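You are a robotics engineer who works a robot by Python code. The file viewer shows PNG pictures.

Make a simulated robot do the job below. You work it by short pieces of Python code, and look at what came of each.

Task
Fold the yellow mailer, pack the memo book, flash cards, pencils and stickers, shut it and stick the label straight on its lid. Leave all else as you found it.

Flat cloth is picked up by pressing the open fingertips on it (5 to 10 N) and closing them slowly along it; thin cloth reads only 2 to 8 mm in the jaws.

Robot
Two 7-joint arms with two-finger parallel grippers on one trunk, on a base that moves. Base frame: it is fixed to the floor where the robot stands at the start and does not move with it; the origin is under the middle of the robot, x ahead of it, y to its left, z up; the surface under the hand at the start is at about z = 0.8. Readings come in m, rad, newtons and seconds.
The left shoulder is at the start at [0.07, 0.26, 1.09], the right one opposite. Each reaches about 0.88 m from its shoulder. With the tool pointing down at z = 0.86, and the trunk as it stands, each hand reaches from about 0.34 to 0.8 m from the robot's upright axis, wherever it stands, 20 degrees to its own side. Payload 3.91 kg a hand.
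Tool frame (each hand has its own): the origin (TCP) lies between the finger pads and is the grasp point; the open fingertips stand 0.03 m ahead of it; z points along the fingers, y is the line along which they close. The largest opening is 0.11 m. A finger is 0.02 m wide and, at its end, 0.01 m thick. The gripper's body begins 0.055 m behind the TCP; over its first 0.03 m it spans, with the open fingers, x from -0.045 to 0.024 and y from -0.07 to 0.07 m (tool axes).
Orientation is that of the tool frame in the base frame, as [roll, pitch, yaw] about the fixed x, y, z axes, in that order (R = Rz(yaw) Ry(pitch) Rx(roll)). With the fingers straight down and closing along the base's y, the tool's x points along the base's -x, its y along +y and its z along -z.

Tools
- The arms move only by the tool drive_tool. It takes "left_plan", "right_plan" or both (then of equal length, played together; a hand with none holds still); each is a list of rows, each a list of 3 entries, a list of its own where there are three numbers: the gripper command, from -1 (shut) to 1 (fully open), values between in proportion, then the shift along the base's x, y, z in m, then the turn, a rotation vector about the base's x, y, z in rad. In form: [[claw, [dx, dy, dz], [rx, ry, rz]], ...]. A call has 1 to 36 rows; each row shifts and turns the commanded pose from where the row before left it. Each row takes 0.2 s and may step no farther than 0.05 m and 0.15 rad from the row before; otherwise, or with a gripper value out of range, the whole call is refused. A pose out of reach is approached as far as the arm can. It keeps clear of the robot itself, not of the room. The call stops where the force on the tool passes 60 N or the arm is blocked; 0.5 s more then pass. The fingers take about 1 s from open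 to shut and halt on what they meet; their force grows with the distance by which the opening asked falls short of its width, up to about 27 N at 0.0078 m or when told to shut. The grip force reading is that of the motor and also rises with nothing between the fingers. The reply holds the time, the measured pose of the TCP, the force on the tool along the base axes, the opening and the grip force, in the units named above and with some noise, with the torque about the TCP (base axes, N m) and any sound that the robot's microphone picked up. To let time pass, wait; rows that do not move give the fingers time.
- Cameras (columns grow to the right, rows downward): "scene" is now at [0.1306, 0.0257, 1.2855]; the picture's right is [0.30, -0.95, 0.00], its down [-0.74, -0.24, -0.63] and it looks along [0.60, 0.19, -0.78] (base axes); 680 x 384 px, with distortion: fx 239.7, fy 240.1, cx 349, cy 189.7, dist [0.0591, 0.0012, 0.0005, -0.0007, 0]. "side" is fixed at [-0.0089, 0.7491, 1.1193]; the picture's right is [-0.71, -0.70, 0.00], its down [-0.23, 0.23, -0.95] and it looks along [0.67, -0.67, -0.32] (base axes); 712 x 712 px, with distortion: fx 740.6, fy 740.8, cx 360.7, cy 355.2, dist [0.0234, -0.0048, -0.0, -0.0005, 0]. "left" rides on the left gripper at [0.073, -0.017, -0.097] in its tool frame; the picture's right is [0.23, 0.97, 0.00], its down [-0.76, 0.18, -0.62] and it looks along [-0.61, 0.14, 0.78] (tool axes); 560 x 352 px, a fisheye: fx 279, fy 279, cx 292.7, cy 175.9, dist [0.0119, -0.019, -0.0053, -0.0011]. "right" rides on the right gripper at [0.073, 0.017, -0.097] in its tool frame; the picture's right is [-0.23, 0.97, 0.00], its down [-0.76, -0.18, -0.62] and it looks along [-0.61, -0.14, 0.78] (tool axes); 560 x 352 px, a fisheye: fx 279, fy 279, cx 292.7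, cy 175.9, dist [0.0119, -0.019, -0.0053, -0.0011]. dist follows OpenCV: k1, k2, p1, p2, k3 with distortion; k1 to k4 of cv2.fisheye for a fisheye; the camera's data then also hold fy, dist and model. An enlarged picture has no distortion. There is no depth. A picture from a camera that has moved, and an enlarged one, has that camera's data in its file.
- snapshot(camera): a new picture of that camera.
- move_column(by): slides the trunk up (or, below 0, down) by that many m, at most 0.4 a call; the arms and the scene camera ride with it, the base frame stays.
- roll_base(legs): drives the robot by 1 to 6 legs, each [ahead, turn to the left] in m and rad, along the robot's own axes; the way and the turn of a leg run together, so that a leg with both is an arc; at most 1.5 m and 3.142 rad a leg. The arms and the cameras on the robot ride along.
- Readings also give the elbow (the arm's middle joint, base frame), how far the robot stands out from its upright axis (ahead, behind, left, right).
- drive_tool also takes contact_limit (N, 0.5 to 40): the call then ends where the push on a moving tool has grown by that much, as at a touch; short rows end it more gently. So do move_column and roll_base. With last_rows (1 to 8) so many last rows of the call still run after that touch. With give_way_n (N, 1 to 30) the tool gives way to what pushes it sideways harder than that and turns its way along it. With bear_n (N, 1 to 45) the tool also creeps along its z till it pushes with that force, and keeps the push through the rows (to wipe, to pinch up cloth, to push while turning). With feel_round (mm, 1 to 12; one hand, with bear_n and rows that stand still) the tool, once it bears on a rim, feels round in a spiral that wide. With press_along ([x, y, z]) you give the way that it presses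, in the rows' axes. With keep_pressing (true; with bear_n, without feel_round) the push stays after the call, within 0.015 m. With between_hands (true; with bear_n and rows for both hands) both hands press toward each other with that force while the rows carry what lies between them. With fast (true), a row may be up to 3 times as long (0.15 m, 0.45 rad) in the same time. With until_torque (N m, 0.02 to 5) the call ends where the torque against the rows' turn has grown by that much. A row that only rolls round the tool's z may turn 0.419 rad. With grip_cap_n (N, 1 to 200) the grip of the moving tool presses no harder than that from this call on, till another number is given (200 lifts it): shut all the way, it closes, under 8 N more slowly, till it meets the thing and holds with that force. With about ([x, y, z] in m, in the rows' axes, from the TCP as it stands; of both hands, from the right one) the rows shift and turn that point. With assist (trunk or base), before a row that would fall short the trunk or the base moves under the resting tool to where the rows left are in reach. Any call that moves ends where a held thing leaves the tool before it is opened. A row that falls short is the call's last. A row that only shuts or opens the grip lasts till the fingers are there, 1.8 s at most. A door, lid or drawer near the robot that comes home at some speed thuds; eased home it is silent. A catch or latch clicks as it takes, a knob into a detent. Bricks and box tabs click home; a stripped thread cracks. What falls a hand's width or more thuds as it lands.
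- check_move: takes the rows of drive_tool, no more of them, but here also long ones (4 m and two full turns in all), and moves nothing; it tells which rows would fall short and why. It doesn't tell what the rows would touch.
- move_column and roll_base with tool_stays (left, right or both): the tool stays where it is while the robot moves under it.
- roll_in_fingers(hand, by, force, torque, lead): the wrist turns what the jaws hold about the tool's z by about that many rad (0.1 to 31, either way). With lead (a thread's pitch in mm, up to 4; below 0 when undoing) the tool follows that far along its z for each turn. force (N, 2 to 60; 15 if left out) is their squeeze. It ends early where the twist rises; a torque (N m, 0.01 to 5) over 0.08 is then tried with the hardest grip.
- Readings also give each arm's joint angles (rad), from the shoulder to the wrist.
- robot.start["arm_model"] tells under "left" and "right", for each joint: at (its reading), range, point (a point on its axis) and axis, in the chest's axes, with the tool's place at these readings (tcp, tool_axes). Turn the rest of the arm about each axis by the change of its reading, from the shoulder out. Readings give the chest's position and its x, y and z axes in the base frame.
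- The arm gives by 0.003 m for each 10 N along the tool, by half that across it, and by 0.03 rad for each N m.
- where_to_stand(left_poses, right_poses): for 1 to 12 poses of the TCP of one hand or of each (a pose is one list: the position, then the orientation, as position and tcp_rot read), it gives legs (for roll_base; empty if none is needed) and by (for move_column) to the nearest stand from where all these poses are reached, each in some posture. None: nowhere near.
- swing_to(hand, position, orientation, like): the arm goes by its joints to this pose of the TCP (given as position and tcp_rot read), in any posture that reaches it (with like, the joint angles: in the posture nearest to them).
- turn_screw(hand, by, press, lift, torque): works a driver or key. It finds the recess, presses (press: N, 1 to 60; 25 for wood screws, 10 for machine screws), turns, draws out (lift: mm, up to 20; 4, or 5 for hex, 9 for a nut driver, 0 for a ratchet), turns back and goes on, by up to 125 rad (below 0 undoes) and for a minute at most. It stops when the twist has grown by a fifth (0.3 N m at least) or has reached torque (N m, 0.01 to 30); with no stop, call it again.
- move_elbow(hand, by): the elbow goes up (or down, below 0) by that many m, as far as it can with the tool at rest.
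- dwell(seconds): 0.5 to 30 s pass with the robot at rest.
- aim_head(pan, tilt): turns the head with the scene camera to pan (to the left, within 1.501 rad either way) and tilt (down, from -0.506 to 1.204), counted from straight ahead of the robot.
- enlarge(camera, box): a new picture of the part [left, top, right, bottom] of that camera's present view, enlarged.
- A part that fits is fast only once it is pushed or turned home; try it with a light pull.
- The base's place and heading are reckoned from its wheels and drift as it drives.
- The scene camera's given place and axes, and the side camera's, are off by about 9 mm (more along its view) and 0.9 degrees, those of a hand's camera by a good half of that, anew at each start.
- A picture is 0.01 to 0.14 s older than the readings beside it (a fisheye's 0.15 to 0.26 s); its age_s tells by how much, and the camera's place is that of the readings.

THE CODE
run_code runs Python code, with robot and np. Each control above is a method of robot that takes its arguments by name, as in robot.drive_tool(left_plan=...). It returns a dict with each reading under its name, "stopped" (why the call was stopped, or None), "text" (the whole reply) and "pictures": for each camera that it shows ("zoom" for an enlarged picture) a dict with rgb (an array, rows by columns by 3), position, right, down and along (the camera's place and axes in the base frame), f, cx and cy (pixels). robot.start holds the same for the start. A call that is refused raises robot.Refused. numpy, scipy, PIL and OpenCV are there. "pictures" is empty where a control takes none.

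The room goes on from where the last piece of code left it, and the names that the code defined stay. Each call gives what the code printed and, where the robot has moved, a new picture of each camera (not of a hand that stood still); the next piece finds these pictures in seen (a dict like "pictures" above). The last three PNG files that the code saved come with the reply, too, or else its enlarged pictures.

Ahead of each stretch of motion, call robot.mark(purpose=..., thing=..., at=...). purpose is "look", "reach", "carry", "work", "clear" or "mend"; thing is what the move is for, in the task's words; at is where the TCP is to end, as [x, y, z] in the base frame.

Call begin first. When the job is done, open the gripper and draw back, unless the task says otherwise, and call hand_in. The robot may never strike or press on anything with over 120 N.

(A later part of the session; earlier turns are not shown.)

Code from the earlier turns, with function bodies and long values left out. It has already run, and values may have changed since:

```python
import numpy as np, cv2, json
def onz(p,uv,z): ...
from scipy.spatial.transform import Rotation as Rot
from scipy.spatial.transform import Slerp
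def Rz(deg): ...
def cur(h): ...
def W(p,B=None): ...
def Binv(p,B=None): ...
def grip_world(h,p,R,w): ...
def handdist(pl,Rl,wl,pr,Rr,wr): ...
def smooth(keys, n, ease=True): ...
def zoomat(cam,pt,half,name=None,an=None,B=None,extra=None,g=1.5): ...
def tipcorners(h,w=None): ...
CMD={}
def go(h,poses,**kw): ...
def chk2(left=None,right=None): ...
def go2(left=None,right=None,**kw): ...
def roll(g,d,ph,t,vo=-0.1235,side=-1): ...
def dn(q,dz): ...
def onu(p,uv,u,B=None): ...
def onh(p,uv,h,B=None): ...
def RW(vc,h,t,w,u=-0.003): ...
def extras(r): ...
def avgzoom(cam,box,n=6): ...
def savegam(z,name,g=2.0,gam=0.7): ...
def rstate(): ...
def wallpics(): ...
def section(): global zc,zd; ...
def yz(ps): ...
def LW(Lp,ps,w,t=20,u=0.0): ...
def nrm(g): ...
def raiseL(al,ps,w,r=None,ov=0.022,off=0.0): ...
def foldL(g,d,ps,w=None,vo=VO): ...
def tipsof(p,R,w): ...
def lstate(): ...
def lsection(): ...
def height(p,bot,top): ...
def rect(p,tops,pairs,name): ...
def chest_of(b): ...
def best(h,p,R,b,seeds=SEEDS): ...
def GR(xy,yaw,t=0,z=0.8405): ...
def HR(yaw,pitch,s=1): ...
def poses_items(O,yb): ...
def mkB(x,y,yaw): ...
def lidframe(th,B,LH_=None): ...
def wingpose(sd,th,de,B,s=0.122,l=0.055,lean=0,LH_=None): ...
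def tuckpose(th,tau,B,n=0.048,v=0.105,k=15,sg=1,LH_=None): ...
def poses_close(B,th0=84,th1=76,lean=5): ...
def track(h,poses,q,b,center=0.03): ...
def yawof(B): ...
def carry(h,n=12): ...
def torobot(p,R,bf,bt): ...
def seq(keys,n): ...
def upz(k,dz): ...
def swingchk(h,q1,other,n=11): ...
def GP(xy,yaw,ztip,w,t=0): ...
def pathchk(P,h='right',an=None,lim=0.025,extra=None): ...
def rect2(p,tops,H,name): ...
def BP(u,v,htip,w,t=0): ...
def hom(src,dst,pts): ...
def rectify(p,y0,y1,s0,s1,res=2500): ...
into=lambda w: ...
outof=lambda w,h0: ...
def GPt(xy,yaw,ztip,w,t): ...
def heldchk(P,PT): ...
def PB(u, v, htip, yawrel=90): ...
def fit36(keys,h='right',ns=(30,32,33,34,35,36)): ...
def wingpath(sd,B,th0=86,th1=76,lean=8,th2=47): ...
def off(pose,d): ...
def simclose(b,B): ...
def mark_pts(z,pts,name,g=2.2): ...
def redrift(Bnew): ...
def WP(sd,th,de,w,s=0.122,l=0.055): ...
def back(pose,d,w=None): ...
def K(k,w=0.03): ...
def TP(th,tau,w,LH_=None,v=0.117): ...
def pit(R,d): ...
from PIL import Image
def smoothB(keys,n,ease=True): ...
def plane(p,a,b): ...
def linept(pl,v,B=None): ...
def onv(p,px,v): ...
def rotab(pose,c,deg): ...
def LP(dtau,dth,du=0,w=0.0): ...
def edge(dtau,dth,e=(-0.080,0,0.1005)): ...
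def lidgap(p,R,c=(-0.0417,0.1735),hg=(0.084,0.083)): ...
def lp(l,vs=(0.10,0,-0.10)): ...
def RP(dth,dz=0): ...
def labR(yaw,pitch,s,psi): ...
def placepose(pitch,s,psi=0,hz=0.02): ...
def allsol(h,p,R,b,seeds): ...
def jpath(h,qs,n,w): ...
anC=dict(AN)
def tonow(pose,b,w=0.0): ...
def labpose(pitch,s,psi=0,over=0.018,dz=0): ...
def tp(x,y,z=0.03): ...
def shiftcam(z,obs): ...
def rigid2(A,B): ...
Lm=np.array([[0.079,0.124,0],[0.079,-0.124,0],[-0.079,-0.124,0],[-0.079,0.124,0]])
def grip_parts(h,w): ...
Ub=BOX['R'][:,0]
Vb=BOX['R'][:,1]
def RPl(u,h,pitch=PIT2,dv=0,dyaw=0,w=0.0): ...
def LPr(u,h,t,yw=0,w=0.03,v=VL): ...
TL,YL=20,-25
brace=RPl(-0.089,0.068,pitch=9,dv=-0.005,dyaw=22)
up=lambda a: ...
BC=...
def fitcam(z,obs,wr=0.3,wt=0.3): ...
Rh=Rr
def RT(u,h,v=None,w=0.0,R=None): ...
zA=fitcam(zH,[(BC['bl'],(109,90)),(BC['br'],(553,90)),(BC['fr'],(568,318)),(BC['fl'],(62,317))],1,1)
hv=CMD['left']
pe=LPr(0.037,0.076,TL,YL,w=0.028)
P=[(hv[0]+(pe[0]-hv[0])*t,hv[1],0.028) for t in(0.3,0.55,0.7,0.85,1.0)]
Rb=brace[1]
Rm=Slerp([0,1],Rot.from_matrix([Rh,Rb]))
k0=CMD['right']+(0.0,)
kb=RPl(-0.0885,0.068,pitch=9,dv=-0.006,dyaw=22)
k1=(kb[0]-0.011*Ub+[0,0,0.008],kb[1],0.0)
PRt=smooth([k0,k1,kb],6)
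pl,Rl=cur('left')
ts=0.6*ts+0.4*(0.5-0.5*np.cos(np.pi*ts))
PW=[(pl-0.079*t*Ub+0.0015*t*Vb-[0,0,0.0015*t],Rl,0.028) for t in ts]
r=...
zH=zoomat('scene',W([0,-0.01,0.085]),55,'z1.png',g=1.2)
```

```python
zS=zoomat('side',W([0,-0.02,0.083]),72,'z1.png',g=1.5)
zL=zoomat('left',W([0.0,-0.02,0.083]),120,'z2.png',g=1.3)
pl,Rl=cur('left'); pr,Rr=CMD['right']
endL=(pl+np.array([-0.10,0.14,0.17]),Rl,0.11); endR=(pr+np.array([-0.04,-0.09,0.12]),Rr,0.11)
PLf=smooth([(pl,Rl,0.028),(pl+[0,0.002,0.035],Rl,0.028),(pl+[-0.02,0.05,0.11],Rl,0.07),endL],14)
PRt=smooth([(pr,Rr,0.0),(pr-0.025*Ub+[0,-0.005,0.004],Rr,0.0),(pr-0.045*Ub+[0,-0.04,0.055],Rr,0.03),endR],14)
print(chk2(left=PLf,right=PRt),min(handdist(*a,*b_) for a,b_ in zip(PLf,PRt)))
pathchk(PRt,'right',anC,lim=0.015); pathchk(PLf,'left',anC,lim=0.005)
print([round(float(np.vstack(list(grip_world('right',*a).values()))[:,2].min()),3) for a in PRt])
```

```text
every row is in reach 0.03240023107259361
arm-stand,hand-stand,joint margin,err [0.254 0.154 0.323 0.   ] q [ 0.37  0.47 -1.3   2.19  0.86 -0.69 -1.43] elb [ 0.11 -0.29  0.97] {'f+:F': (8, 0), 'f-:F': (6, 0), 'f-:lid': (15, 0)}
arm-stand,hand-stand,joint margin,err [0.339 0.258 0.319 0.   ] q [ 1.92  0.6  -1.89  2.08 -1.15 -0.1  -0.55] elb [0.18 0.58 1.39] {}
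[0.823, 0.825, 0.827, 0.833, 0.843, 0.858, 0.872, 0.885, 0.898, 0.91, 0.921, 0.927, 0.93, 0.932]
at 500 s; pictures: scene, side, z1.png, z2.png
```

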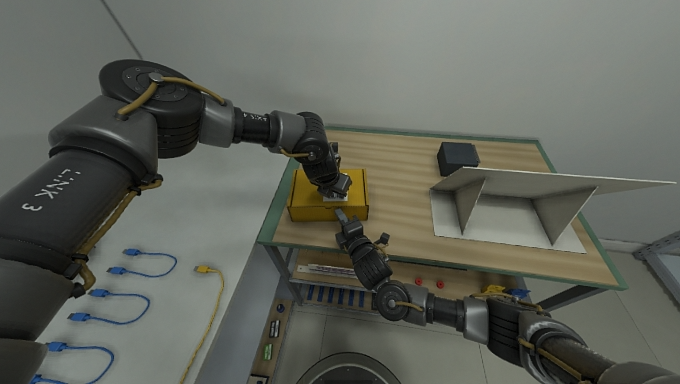

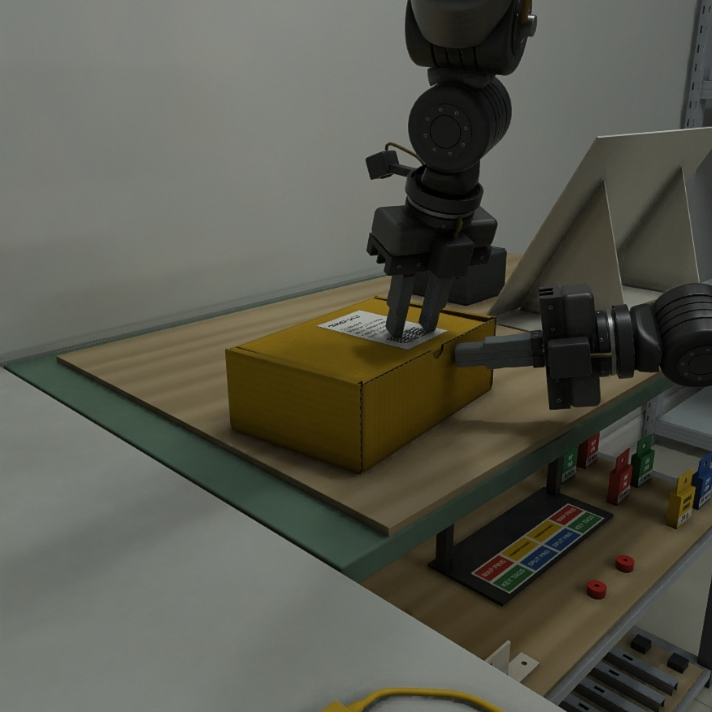

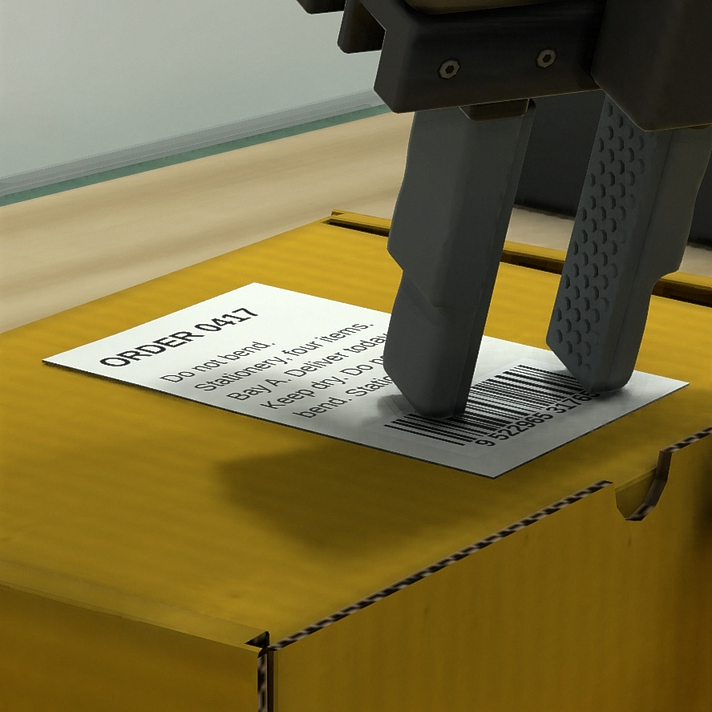

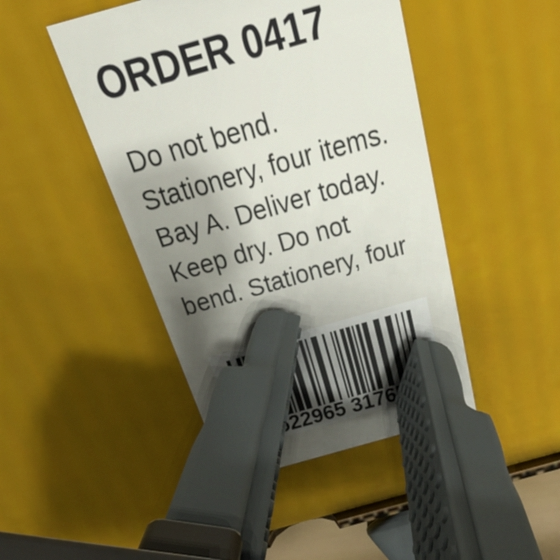

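```python
CMD['left']=None
robot.mark(purpose='clear',thing='labelled yellow mailer',at=[float(a) for a in endL[0]])
r=go2(left=PLf,right=PRt); print(r.get('sound'))
zS=zoomat('side',W([0,0,0.05]),165,'z1.png',g=1.5)
zH=zoomat('scene',W([0,-0.0,0.07]),58,'z2.png',g=1.2)
zS2=zoomat('side',W([0,-0.02,0.083]),72,'z3.png',g=1.5)
```

```text
stopped: None
left [0.3522 0.3359 1.0901] err mm [-1.  -0.8 -3.4] rot err [0.  0.7 0. ] open 0.1095 gf 0.0
right [0.345  0.0803 1.0034] err mm [ 2.2 -0.1 -0.5] rot err [-0.2  0.1  0.3] open 0.1101 gf 0.1
   left F [0.5, -1.2, -0.1] T [-0.01, -0.02, -0.04] q [ 2.    0.57 -2.02  2.08 -1.04 -0.08 -0.54] elb [0.18 0.57 1.42] 
   right F [0.2, -0.4, 0.4] T [0.03, -0.02, -0.04] q [ 0.45  0.5  -1.4   2.19  0.93 -0.71 -1.4 ] elb [ 0.13 -0.3   0.98] 
None
at 503 s; pictures: scene, right, left, side, z1.png, z2.png, z3.png
```

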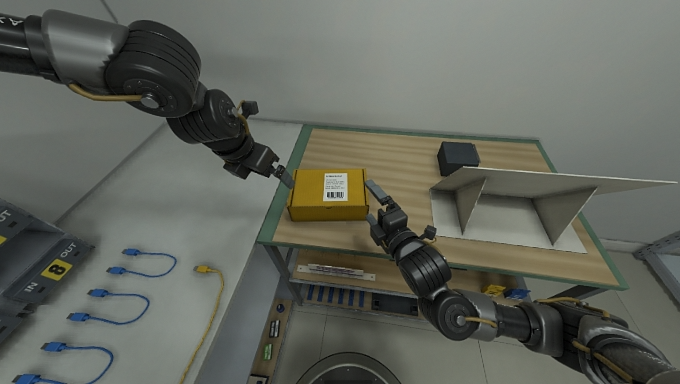

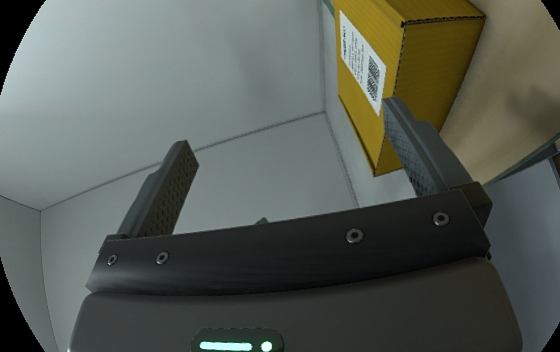

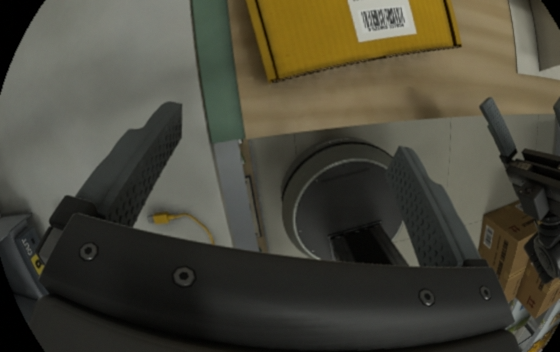

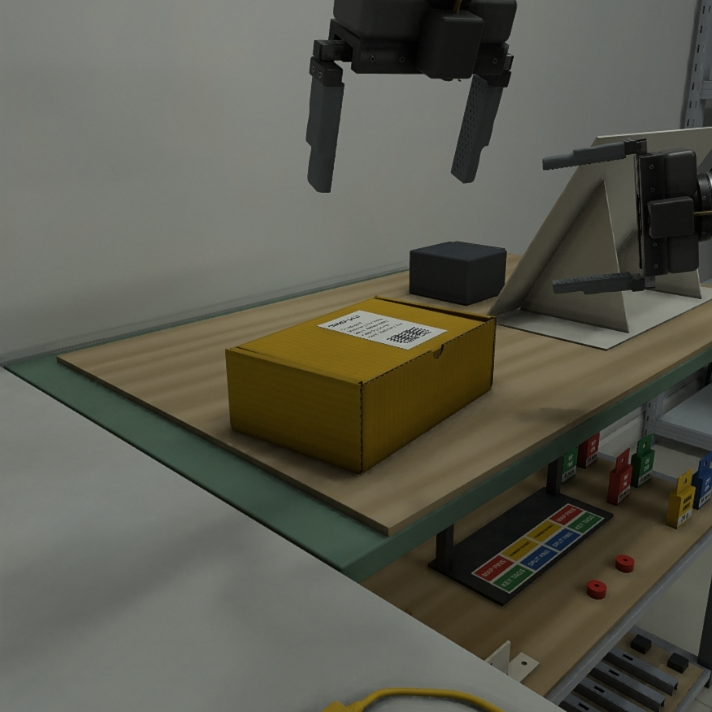

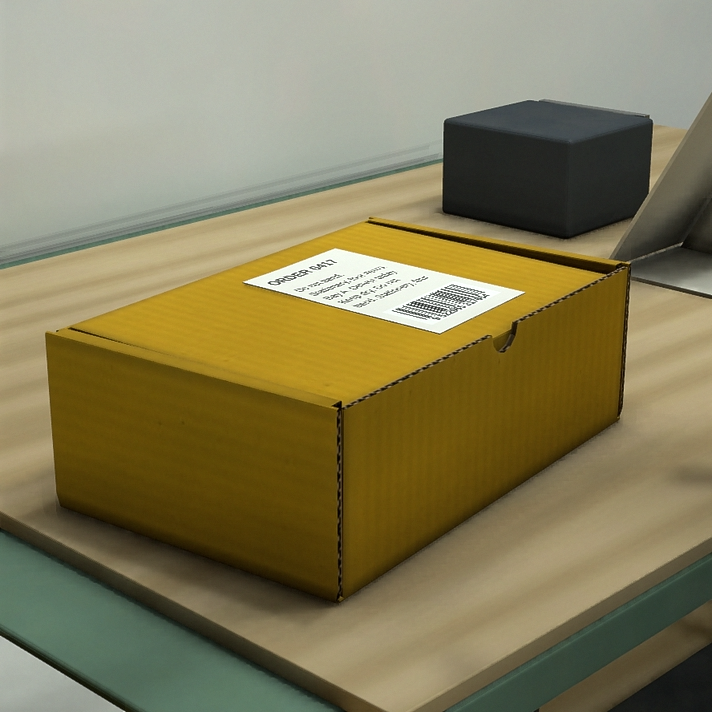

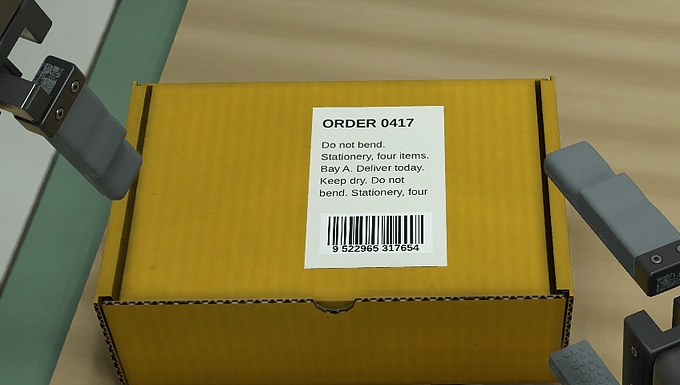

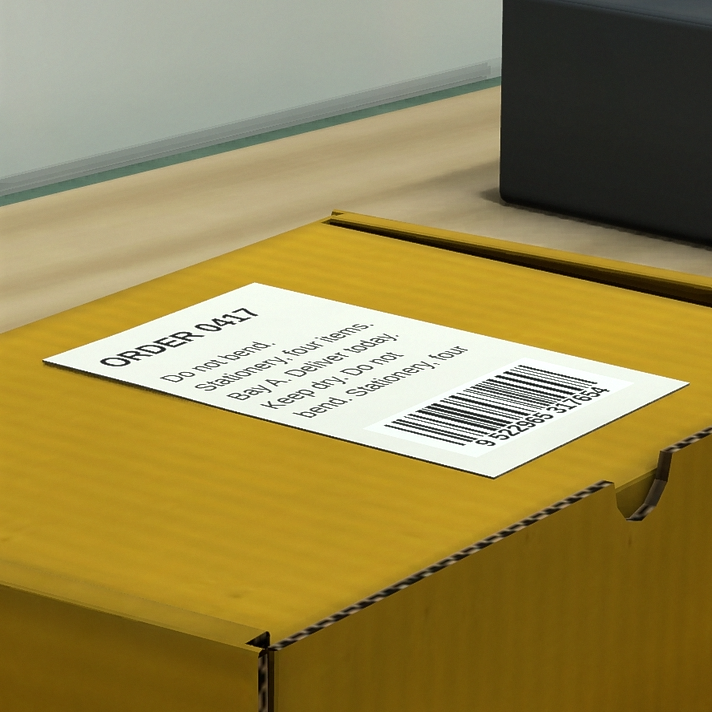

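```python
ps=robot.snapshot(camera='side')['pictures']['side']
za=avgzoom('side',[305,272,423,390],6); im=np.clip(za['rgb']*1.6,0,255).astype(np.uint8)
Image.fromarray(im[250:520,40:660]).resize((1550,675),Image.BICUBIC).save('z1.png')
zb=avgzoom('right',[315,15,409,109],6); Image.fromarray(np.clip(zb['rgb']*1.4,0,255).astype(np.uint8)).resize((1000,1000),Image.BICUBIC).save('z2.png')
B4=np.array([onz(zH,px,0.8112+0.0845) for px in((133,82),(554,77),(569,290),(96,298))]); L4=np.array([onz(zH,px,0.8112+0.0825) for px in((312,107),(444,106),(447,266),(304,268))])
print(rigid2(Lm,B4)[0],rigid2(np.array([[.058,.038,0],[.058,-.038,0],[-.058,-.038,0],[-.058,.038,0]]),L4)[0],(Rz(-rigid2(Lm,B4)[0])@(L4.mean(0)-B4.mean(0))*1000).round(1))
```

```text
7.748333122697454 7.717545005010508 [ -0.8 -20.8  -2. ]
at 503 s; pictures: z1.png, z2.png
```

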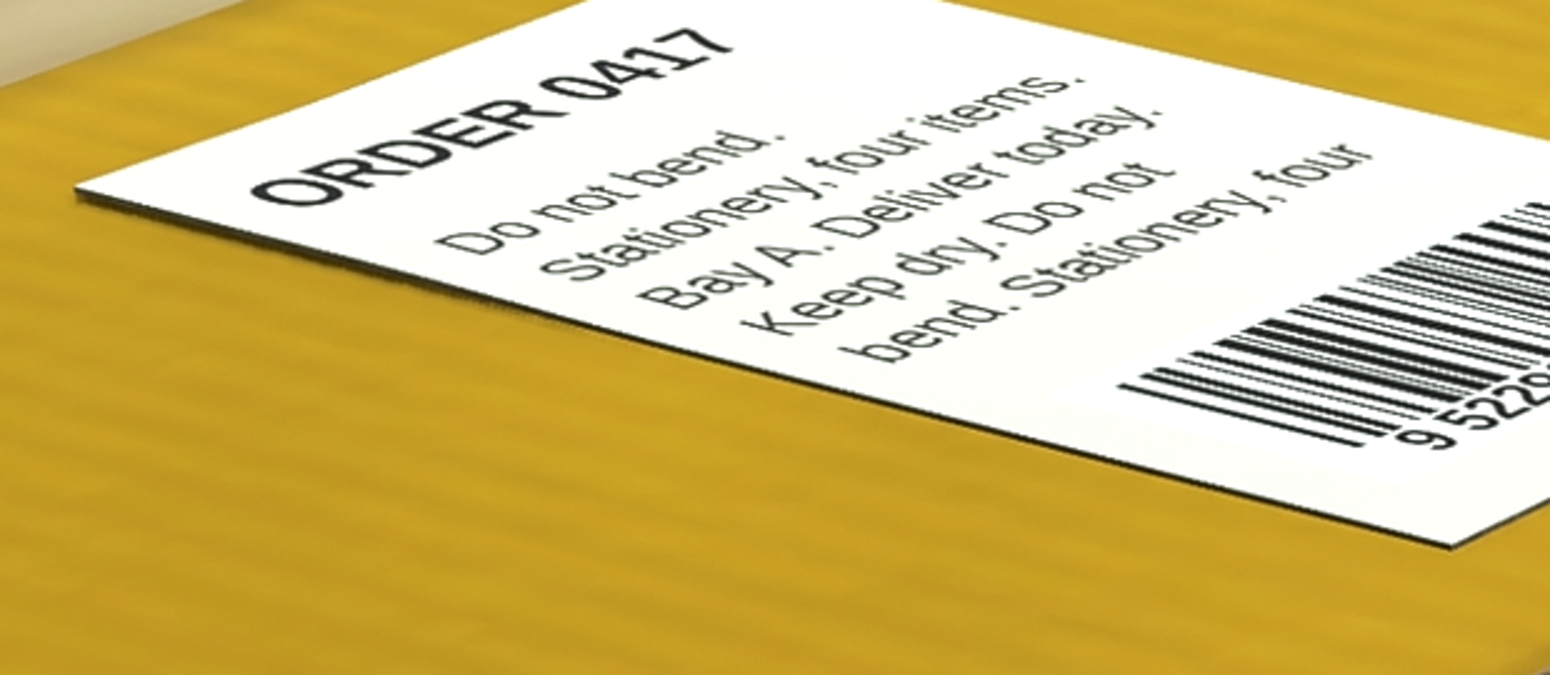

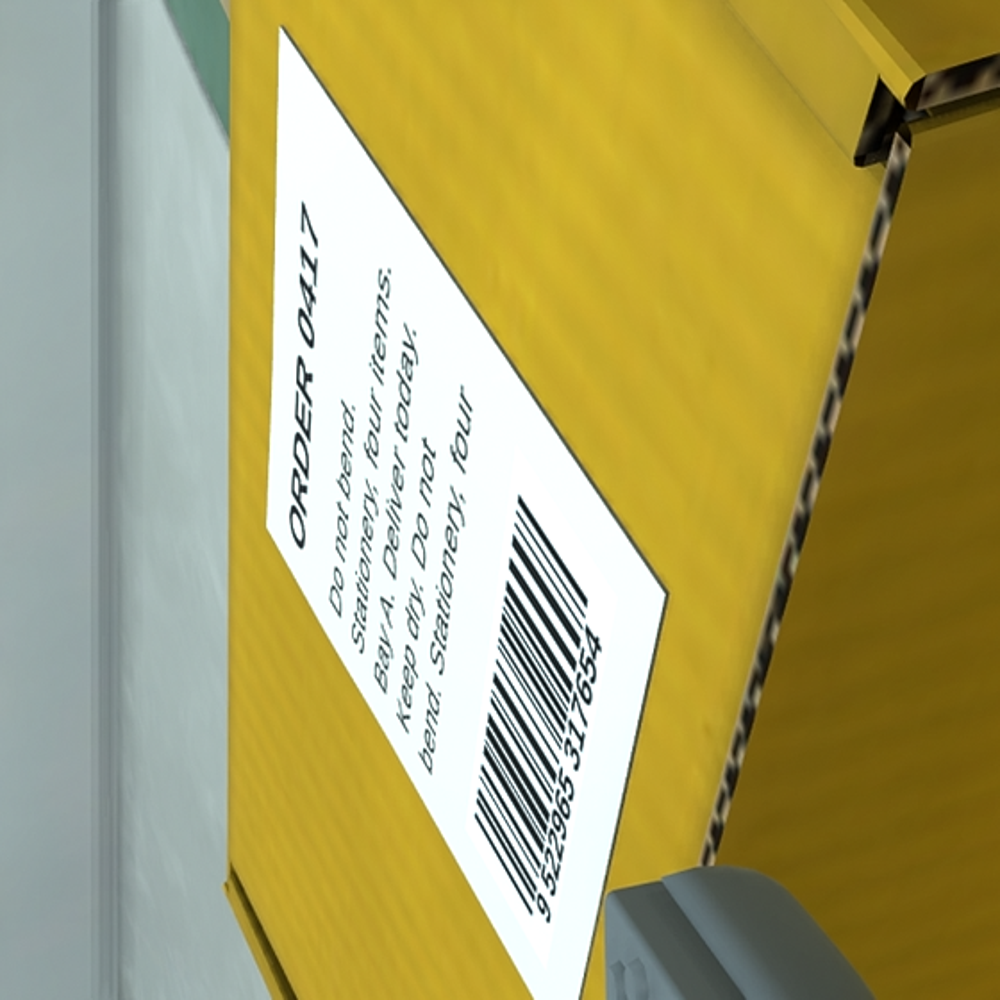

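```python
A=za['rgb'].astype(float); Gc=A[:,:,1]; Bc=A[:,:,2]
xs=np.arange(76,618,18); out=[]
for x in xs:
    y0=int(326+(x-70)*(468-326)/(621-70)); colB=Bc[y0-12:y0+16,x-3:x+4]; colG=Gc[y0-12:y0+16,x-3:x+4]
    b=colB.mean(1); g=colG.mean(1); wh=b[:4].mean(); lo=b[-5:].mean(); top=y0-12+np.clip((b-lo)/(wh-lo),0,1).sum()
    gy=g[-5:].mean(); gw=g[:4].mean(); frac=np.clip((b-lo)/(wh-lo),0,1); dark=((frac*gw+(1-frac)*gy)-g).clip(0).sum()/gy
    out.append((x,top,dark))
out=np.array(out); m=out[:,0]>300; pf=np.polyfit(out[m,0],out[m,1],1)
mm=0.8/740/6.03*1000
for x,t,d in out: print(int(x),'edge above line %.2f mm'%((np.polyval(pf,x)-t)*mm),'band %.2f mm'%(d*mm))
```

```text
76 edge above line -0.49 mm band 0.66 mm
94 edge above line 0.45 mm band 0.71 mm
112 edge above line 0.44 mm band 0.72 mm
130 edge above line 0.45 mm band 0.73 mm
148 edge above line 0.45 mm band 0.73 mm
166 edge above line 0.44 mm band 0.75 mm
184 edge above line 0.45 mm band 0.72 mm
202 edge above line 0.41 mm band 0.67 mm
220 edge above line 0.34 mm band 0.63 mm
238 edge above line 0.27 mm band 0.53 mm
256 edge above line 0.19 mm band 0.44 mm
274 edge above line 0.11 mm band 0.38 mm
292 edge above line 0.05 mm band 0.37 mm
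310 edge above line 0.01 mm band 0.32 mm
328 edge above line -0.01 mm band 0.32 mm
346 edge above line 0.01 mm band 0.33 mm
364 edge above line 0.01 mm band 0.34 mm
382 edge above line -0.00 mm band 0.33 mm
400 edge above line 0.01 mm band 0.33 mm
418 edge above line -0.00 mm band 0.35 mm
436 edge above line 0.01 mm band 0.33 mm
454 edge above line -0.02 mm band 0.33 mm
472 edge above line -0.01 mm band 0.35 mm
490 edge above line -0.01 mm band 0.34 mm
508 edge above line -0.02 mm band 0.33 mm
526 edge above line 0.00 mm band 0.35 mm
544 edge above line 0.01 mm band 0.37 mm
562 edge above line -0.01 mm band 0.35 mm
580 edge above line 0.01 mm band 0.34 mm
598 edge above line 0.01 mm band 0.36 mm
616 edge above line 0.01 mm band 0.37 mm
at 503 s; pictures: none, as the robot has not moved
```

```python
def appcam(z,x):
    x=np.array(x); q=dict(z); Rr_=Rot.from_rotvec(x[:3]*0.01).as_matrix(); q['position']=z['position']+x[3:]*0.005
    for k in('right','down','along'): q[k]=Rr_@z[k]
    return q
zA=appcam(zH,[0.68,0.25,0.19,0.07,-0.78,0.245])
B4=np.array([onz(zA,px,0.8112+0.0845) for px in((133,82),(554,77),(569,290),(96,298))]); print((Binv(B4)*1000).round(1))
yb=rigid2(Lm,B4)[0]; c=B4.mean(0); BOX=mkB(c[0],c[1],yb); Ub=BOX['R'][:,0]; Vb=BOX['R'][:,1]; print(yb,c)
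L4=np.array([onz(zA,px,0.8112+h) for px,h in(((312,107),0.0835),((444,106),0.0835),((447,266),0.0815),((304,268),0.0815))]); print((Binv(L4)*1000).round(1))
print('wall top',[(Binv(onz(zA,px,0.8112+0.083))*1000).round(1) for px in((200,303),(400,300))])
pl,Rl=cur('left'); pr,Rr=CMD['right']
TL2,YL2=22,-14
s0=LPr(0.049,0.083,TL2,YL2,w=0.028); s1=LPr(0.003,0.082,TL2,YL2,w=0.028)
kb=RPl(-0.0868,0.068,pitch=9,dv=0.0,dyaw=21); k1=(kb[0]-0.02*Ub+[0,0,0.012],kb[1],0.0)
hv=(s0[0]+[0,0,0.010],s0[1],0.028)
PLf=smooth([(pl,Rl,0.11),(s0[0]+[-0.02,0.03,0.08],s0[1],0.04),(hv[0]+[0,0,0.02],hv[1],0.028),hv],16)
PRt=smooth([(pr,Rr,0.11),(kb[0]+[-0.04,-0.03,0.06],kb[1],0.02),k1,kb],16)
print(chk2(left=PLf+[s0,s1],right=PRt),min(handdist(*a,*b_) for a,b_ in zip(PLf,PRt)),handdist(*s1,*kb))
anC.update(F=89); pathchk(PRt,'right',anC,lim=0.02); pathchk(PLf+[s0,s1],'left',anC,lim=0.005)
print([(round(a[2],3),round(float(np.vstack(list(grip_world('right',*a).values()))[:,2].min()),3)) for a in PRt])
```

```text
[[  74.8  127.1   84.5]
 [  79.8 -121.6   84.5]
 [ -76.3 -122.3   84.5]
 [ -82.   123.4   84.5]]
7.6063109808288925 [0.4916 0.2242 0.8957]
[[ 57.1  17.6  83.5]
 [ 56.6 -59.2  83.5]
 [-58.8 -59.1  81.5]
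 [-58.8  16.8  81.5]]
wall top [array([-81.7,  69.4,  83. ]), array([-81.6, -34.3,  83. ])]
every row is in reach 0.09671732247849232 0.06084813418765968
arm-stand,hand-stand,joint margin,err [0.257 0.157 0.338 0.   ] q [ 0.4   0.22 -1.33  1.58  0.73 -0.4  -1.17] elb [ 0.12 -0.2   0.95] {'f+:F': (3, 15), 'f-:F': (1, 15), 'f-:lid': (6, 15), 'f-:tk': (7, 15), 'f+:lid': (14, 15), 'f+:tk': (8, 15)}
arm-stand,hand-stand,joint margin,err [0.336 0.26  0.382 0.   ] q [ 1.49  0.07 -1.89  1.19 -1.   -0.26 -0.69] elb [0.27 0.4  1.25] {'f+:lid': (2, 17), 'f-:lid': (2, 17)}
[(np.float64(0.104), 0.932), (np.float64(0.097), 0.931), (np.float64(0.087), 0.929), (np.float64(0.077), 0.922), (np.float64(0.065), 0.915), (np.float64(0.051), 0.906), (np.float64(0.038), 0.896), (np.float64(0.024), 0.886), (np.float64(0.016), 0.875), (np.float64(0.012), 0.863), (np.float64(0.007), 0.851), (np.float64(0.003), 0.842), (np.float64(0.0), 0.835), (np.float64(0.0), 0.829), (np.float64(0.0), 0.826), (np.float64(0.0), 0.823)]
at 503 s; pictures: scene, side
```

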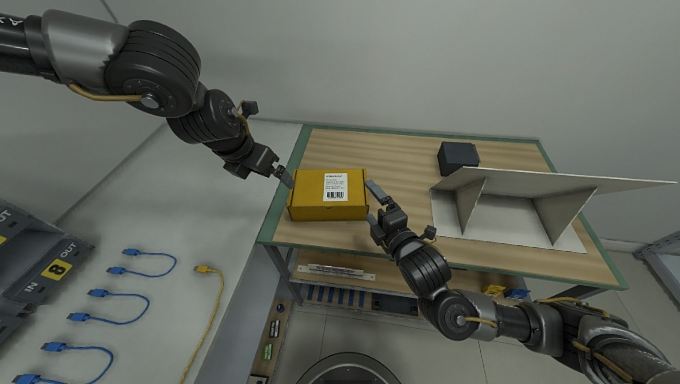

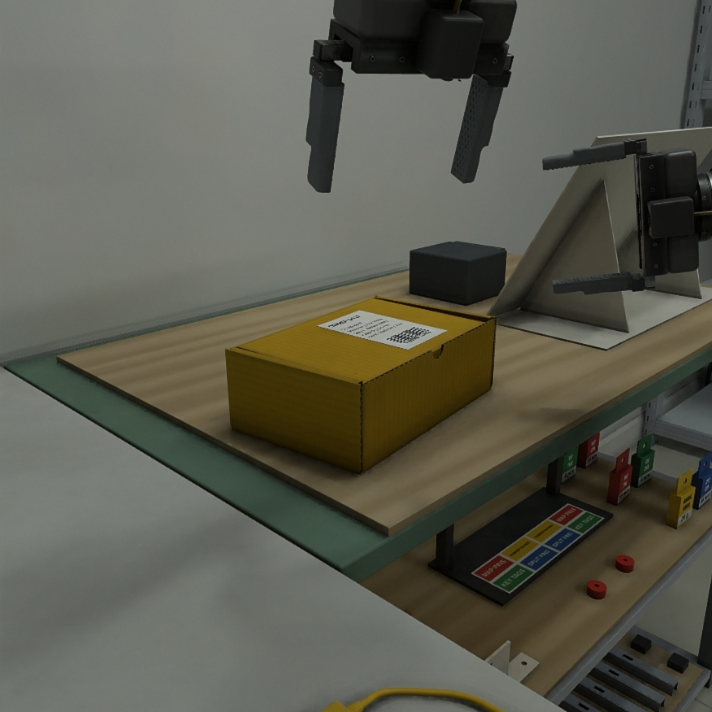

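```python
kb=RPl(-0.0880,0.068,pitch=9,dv=0.0,dyaw=21)
PRt=smooth([(pr,Rr,0.11),(kb[0]+[-0.04,-0.03,0.06],kb[1],0.02),k1,kb],16)
touch=(s0[0]+[0,0,0.002],s0[1],0.028)
robot.mark(purpose='reach',thing='far end of the label',at=[float(a) for a in s0[0]])
r=go2(left=PLf+[touch],right=PRt+[kb])
print((Binv(tipcorners('left'))*1000).round(1)[[2,3,6,7]])
if r['ok']:
    ts=np.linspace(0,1,11)[1:]; ts=0.6*ts+0.4*(0.5-0.5*np.cos(np.pi*ts))
    PW=[touch]*4+[(touch[0]-0.046*t*Ub,touch[1],0.028) for t in ts]
    robot.mark(purpose='work',thing='label',at=[float(a) for a in s1[0]])
    r=go('left',PW,bear_n=10,press_along=[0,0,-1]); print(r.get('sound'))
    print((Binv(tipcorners('left'))*1000).round(1)[[2,3,6,7]])
za=avgzoom('side',[305,272,423,390],6); im=np.clip(za['rgb']*1.6,0,255).astype(np.uint8)
Image.fromarray(im[250:520,40:660]).resize((1550,675),Image.BICUBIC).save('z1.png')
```

```text
stopped: None
left [0.5398 0.2117 0.9257] err mm [-1.1  1.2 -2.1] rot err [-0.   0.2 -0.1] open 0.028 gf 0.2
right [0.3842 0.176  0.886 ] err mm [ 2.1 -0.2  2.1] rot err [ 0.2 -0.1 -0. ] open 0.0001 gf 0.2
   left F [-0.2, -0.2, 1.2] T [0.02, -0.02, 0.0] q [ 1.55 -0.04 -2.12  0.95 -0.85  0.   -0.7 ] elb [0.27 0.35 1.27] 
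   right F [0.1, 0.1, 0.5] T [-0.01, -0.03, -0.01] q [ 0.46  0.23 -1.44  1.57  0.8  -0.44 -1.11] elb [ 0.13 -0.2   0.96] 
[[ 44.5 -32.8  82.9]
 [ 42.1 -42.5  82.9]
 [ 51.3  -5.6  82.9]
 [ 53.8   4.1  82.9]]
stopped: None
left [0.496  0.2039 0.9246] err mm [ 0.7 -0.6 -3.2] rot err [ 0.2 -0.4 -0.4] open 0.0288 gf 0.3
   left F [3.1, -0.2, 8.5] T [0.12, -0.18, -0.02] q [ 1.57  0.03 -2.08  1.23 -0.88 -0.17 -0.58] elb [0.27 0.38 1.28] 
   right F [-2.9, -0.6, -1.1] T [0.0, 0.0, 0.02] q [ 0.46  0.23 -1.44  1.57  0.8  -0.44 -1.11] elb [ 0.13 -0.2   0.96] 
None
[[  0.3 -35.   81.8]
 [ -2.2 -44.7  81.7]
 [  7.4  -7.1  81.9]
 [  9.9   2.6  82. ]]
at 510 s; pictures: scene, right, left, side, z1.png
```

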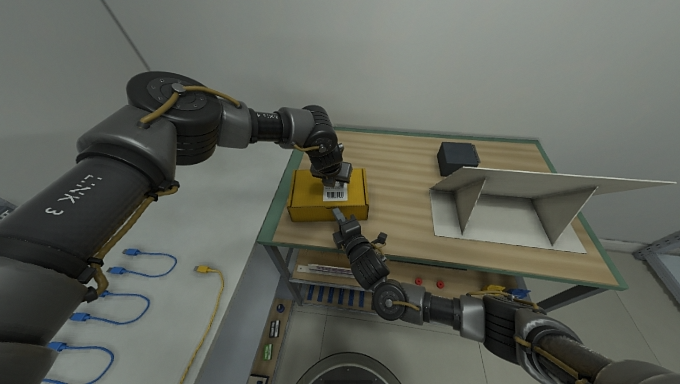

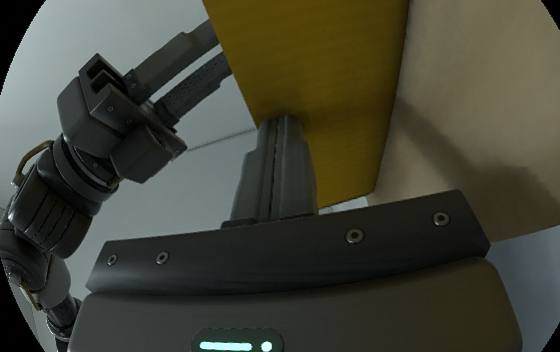

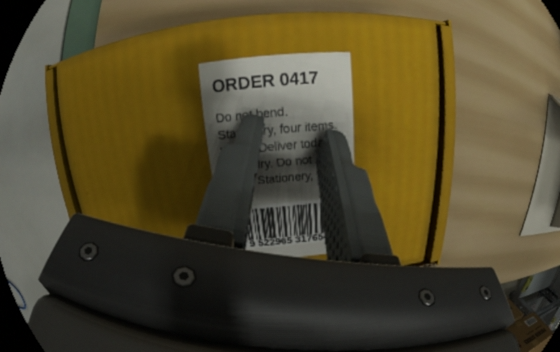

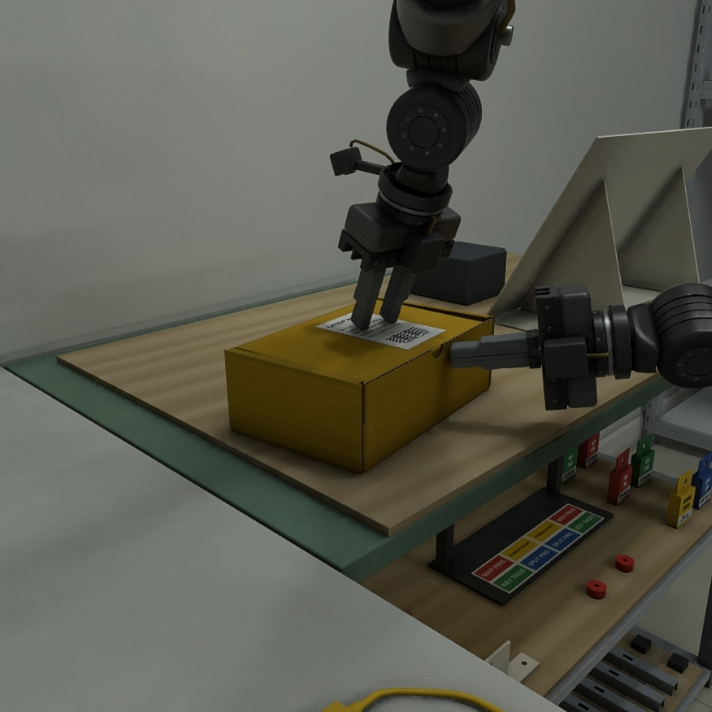

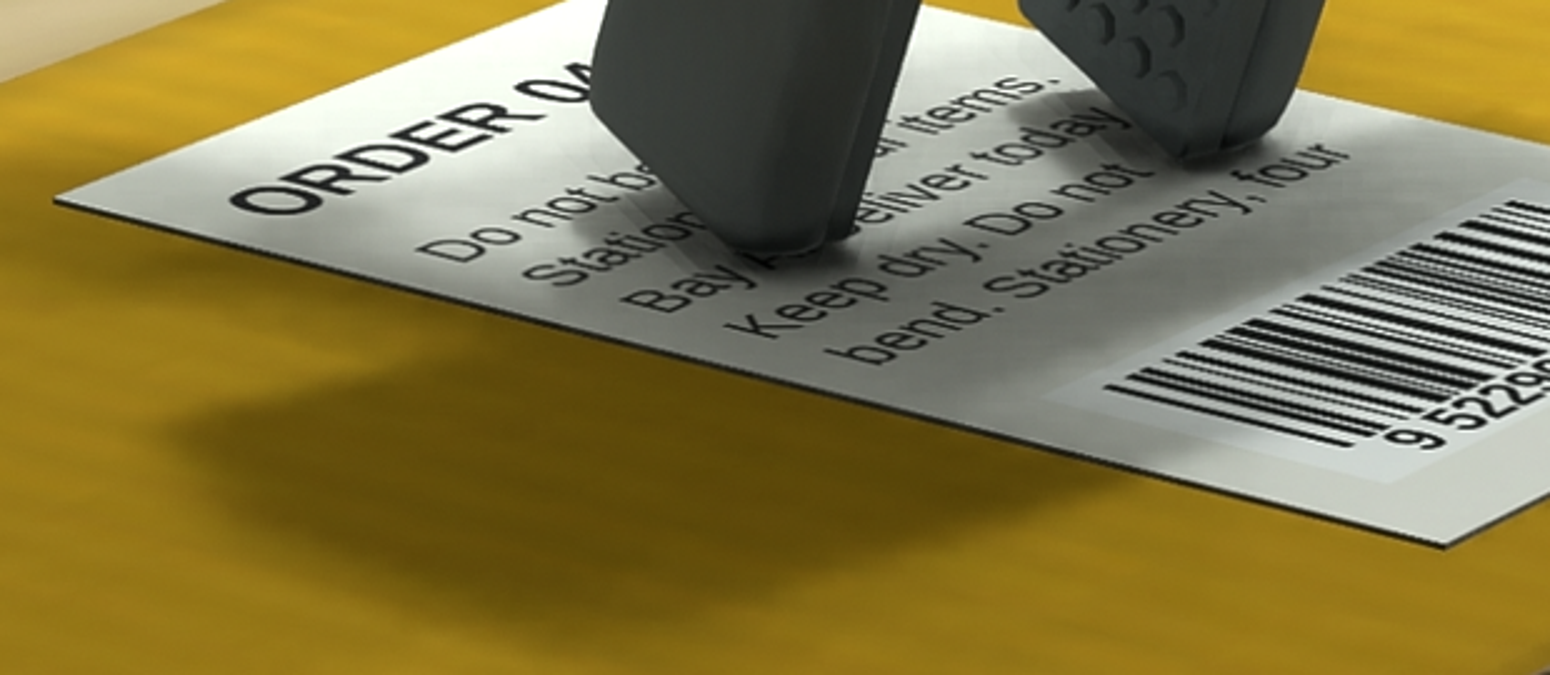

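```python
def edgeprof(za,xa,ya,xb,yb_):
    A=za['rgb'].astype(float); out=[]
    for x in np.arange(xa+14,xb-4,26):
        y0=int(ya+(x-xa)*(yb_-ya)/(xb-xa)); b=A[y0-9:y0+12,x-3:x+4,2].mean(1); g=A[y0-9:y0+12,x-3:x+4,1].mean(1)
        wh=b[2:5].mean(); lo=b[-5:].mean(); frac=np.clip((b-lo)/(wh-lo),0,1); frac[:5]=1; frac[-6:]=0; top=y0-9+frac.sum()
        gy=g[-5:].mean(); gw=g[2:5].mean(); dark=((frac*gw+(1-frac)*gy)-g)[5:-5].clip(0).sum()/gy; out.append((x,top,dark))
    out=np.array(out); pf=np.polyfit(out[:,0],out[:,1],1)
    print('off line',((np.polyval(pf,out[:,0])-out[:,1])*mm).round(2)); print('band',(out[:,2]*mm).round(2))
edgeprof(za,62,330,618,468)
zL=zoomat('left',W([0.0,-0.02,0.083]),115,'z2.png',g=1.3)
```

```text
off line [ 0.01  0.02  0.    0.01  0.01  0.03  0.03  0.01 -0.04 -0.03 -0.05 -0.04 -0.02 -0.03 -0.01 -0.    0.02  0.01  0.03  0.02  0.02]
band [0.31 0.33 0.32 0.34 0.35 0.36 0.37 0.33 0.32 0.32 0.32 0.31 0.33 0.33 0.36 0.37 0.4  0.34 0.35 0.34 0.34]
at 510 s; pictures: z2.png
```

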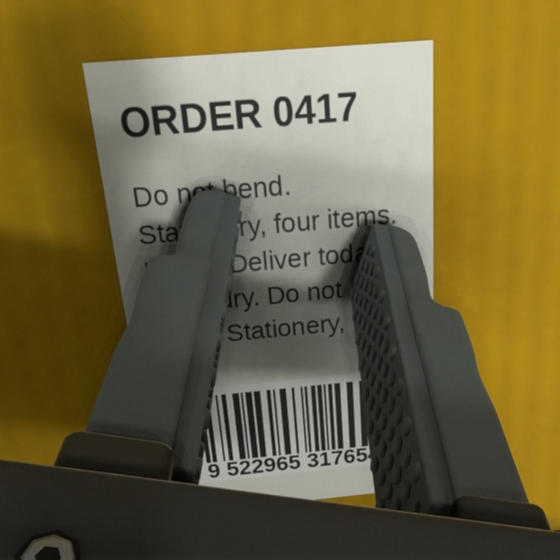

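```python
CMD['left']=None; pl,Rl=cur('left'); ts=np.linspace(0,1,10)[1:]; ts=0.6*ts+0.4*(0.5-0.5*np.cos(np.pi*ts))
PW=[(pl-0.051*t*Ub,Rl,0.028) for t in ts]
d=handdist(*PW[-1],*cur('right'),0.0); txt=chk2(left=PW); print(d,txt)
if d>0.012 and 'every row' in txt:
    robot.mark(purpose='work',thing='label',at=[float(a) for a in PW[-1][0]])
    r=go('left',PW,bear_n=10,press_along=[0,0,-1]); print(r.get('sound'))
    print((Binv(tipcorners('left'))*1000).round(1)[[2,3,6,7]])
CMD['left']=None; pl,Rl=cur('left'); pr,Rr=CMD['right']
endL=(np.array([0.35,0.35,1.10]),Rl,0.11); endR=(np.array([0.335,0.06,1.03]),Rr,0.11)
PLf=smooth([(pl,Rl,0.028),(pl+[0,0.002,0.038],Rl,0.028),(pl+[-0.02,0.055,0.115],Rl,0.07),endL],14)
PRt=smooth([(pr,Rr,0.0),(pr-0.025*Ub+[0,-0.005,0.003],Rr,0.0),(pr-0.045*Ub+[0,-0.045,0.055],Rr,0.03),endR],14)
txt=chk2(left=PLf,right=PRt); d=min(handdist(*a,*b_) for a,b_ in zip(PLf,PRt)); print(txt,d); pathchk(PRt,'right',anC,lim=0.001)
if 'every row' in txt and d>0.015:
    robot.mark(purpose='clear',thing='labelled yellow mailer',at=[float(a) for a in endL[0]])
    r=go2(left=PLf,right=PRt); print(r.get('sound'))
zS=zoomat('side',W([0,0,0.05]),165,'z1.png',g=1.5)
zH=zoomat('scene',W([0,-0.0,0.07]),58,'z2.png',g=1.2)
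za=avgzoom('side',[305,272,423,390],6); Image.fromarray(np.clip(za['rgb']*1.6,0,255).astype(np.uint8)).save('z3.png')
```

```text
0.01091178376016718 every row is in reach
every row is in reach 0.07456482884422504
arm-stand,hand-stand,joint margin,err [0.247 0.146 0.212 0.   ] q [ 0.38  0.52 -1.28  2.3   0.89 -0.75 -1.48] elb [ 0.11 -0.31  0.98] {}
stopped: None
left [0.3495 0.3493 1.0944] err mm [-0.5 -0.7 -5.6] rot err [-0.6  0.8  0. ] open 0.11 gf 0.1
right [0.336  0.0589 1.0296] err mm [ 1.  -1.1 -0.4] rot err [0.2 0.2 0.1] open 0.1096 gf 0.1
   left F [-0.6, -0.3, -0.2] T [0.01, 0.02, -0.02] q [ 1.97  0.59 -1.95  2.12 -1.15 -0.16 -0.3 ] elb [0.18 0.57 1.41] 
   right F [0.6, 0.2, 0.2] T [-0.01, -0.04, 0.01] q [ 0.45  0.54 -1.39  2.31  0.98 -0.76 -1.47] elb [ 0.13 -0.31  0.99] 
None
at 514 s; pictures: scene, right, left, side, z1.png, z2.png, z3.png
```

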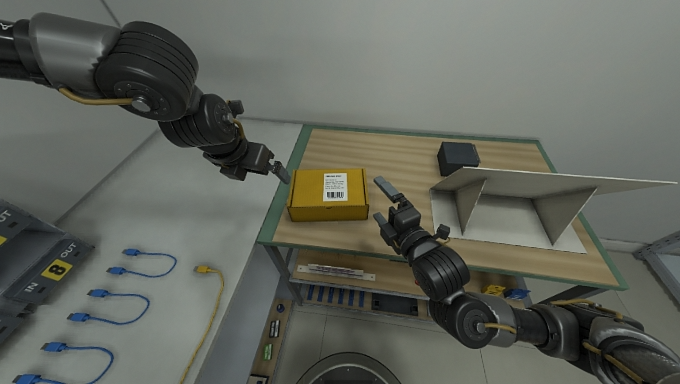

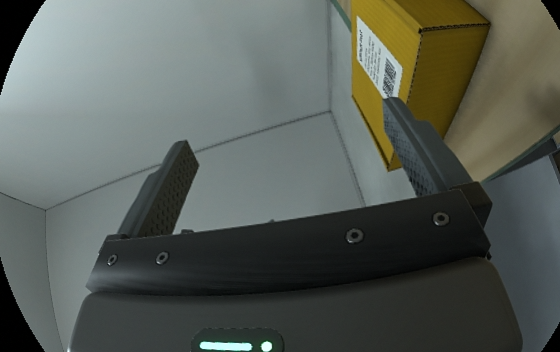

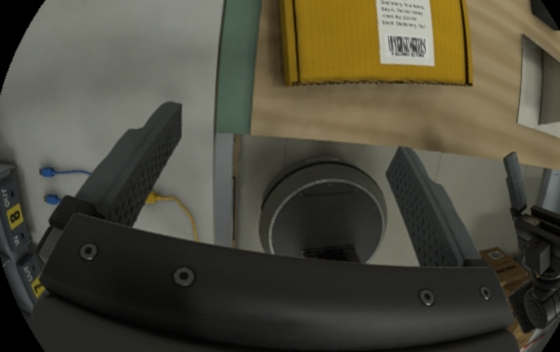

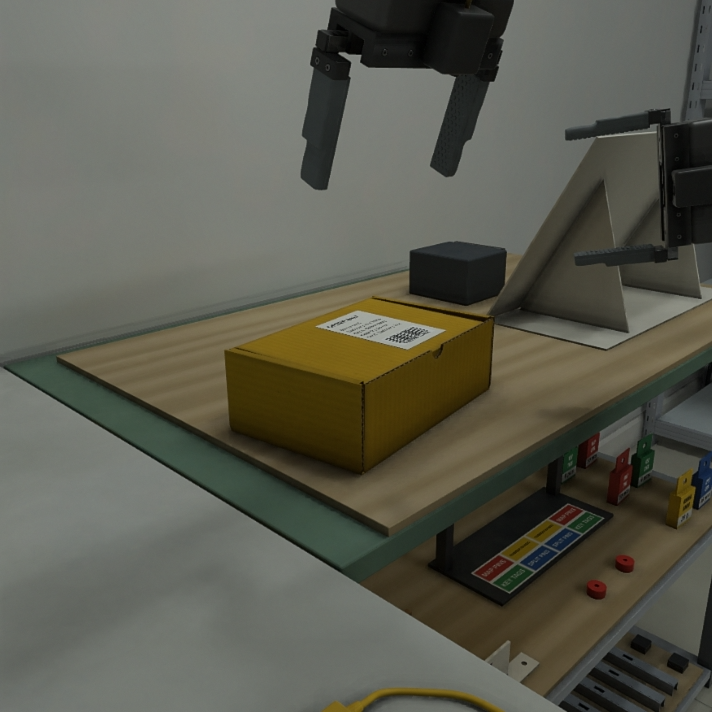

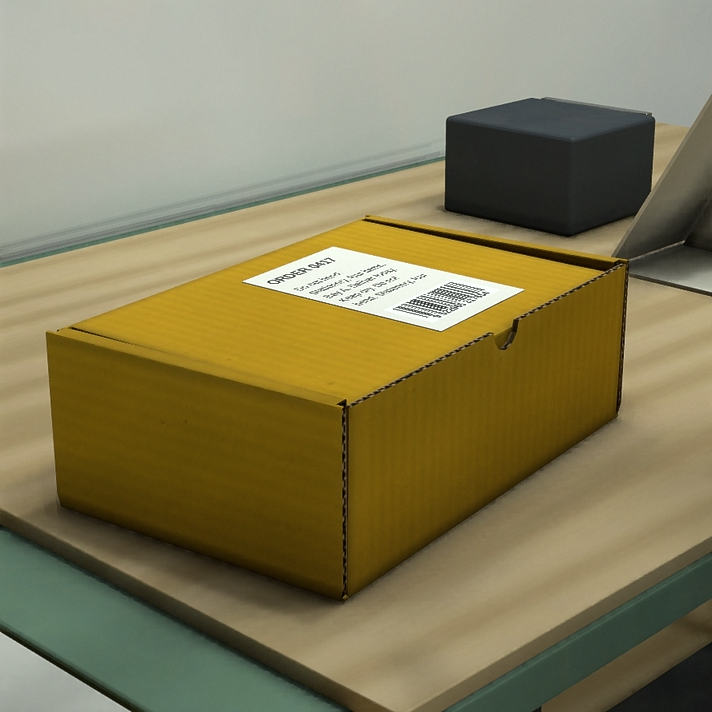

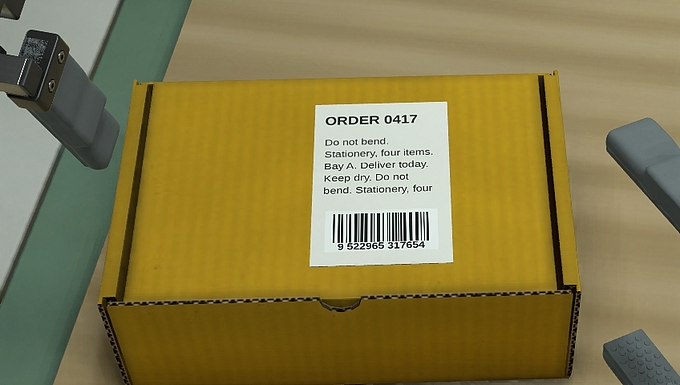

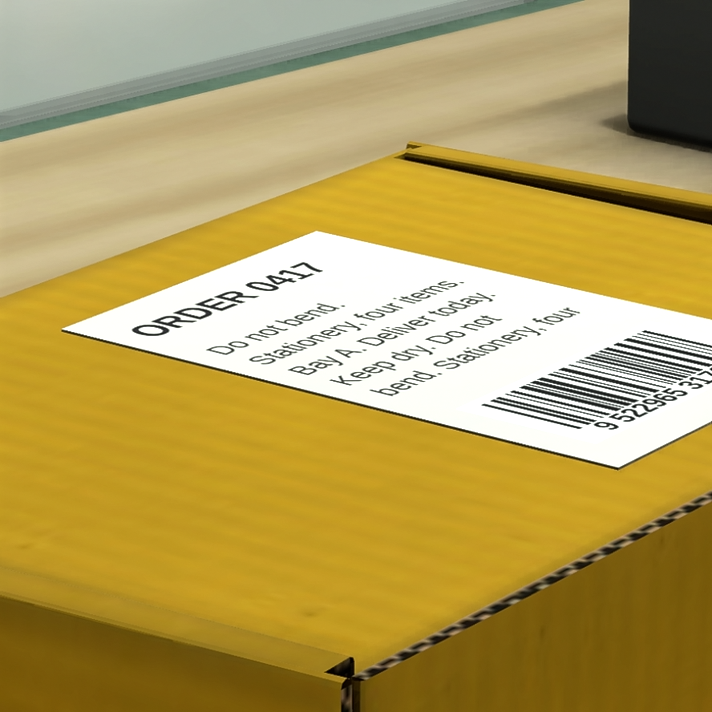

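```python
edgeprof(za,62,330,618,468)
zb=avgzoom('side',[370,300,488,418],6); Image.fromarray(np.clip(zb['rgb']*1.6,0,255).astype(np.uint8)[120:340,150:520]).resize((1480,880),Image.BICUBIC).save('z1.png')
zc=avgzoom('right',[332,10,426,104],6); Image.fromarray(np.clip(zc['rgb']*1.4,0,255).astype(np.uint8)).resize((1000,1000),Image.BICUBIC).save('z2.png')
B4=np.array([onz(zH,px,0.8112+0.0845) for px in((134,82),(557,71),(580,285),(100,297))]); L4=np.array([onz(zH,px,0.8112+0.0825) for px in((315,105),(447,101),(454,262),(310,266))])
a1=rigid2(Lm,B4)[0]; a2=rigid2(np.array([[.058,.038,0],[.058,-.038,0],[-.058,-.038,0],[-.058,.038,0]]),L4)[0]
print(round(a2-a1,2),(Rz(-a1)@(L4.mean(0)-B4.mean(0))*1000).round(1))
```

```text
off line [-0.   -0.01  0.    0.01  0.    0.01  0.01 -0.    0.   -0.   -0.01 -0.    0.   -0.01 -0.01 -0.01 -0.01  0.   -0.    0.01  0.01]
band [0.31 0.31 0.32 0.32 0.31 0.32 0.32 0.33 0.32 0.33 0.32 0.34 0.33 0.34 0.35 0.35 0.34 0.36 0.36 0.35 0.36]
0.14 [ -0.9 -20.5  -2. ]
at 514 s; pictures: z1.png, z2.png
```

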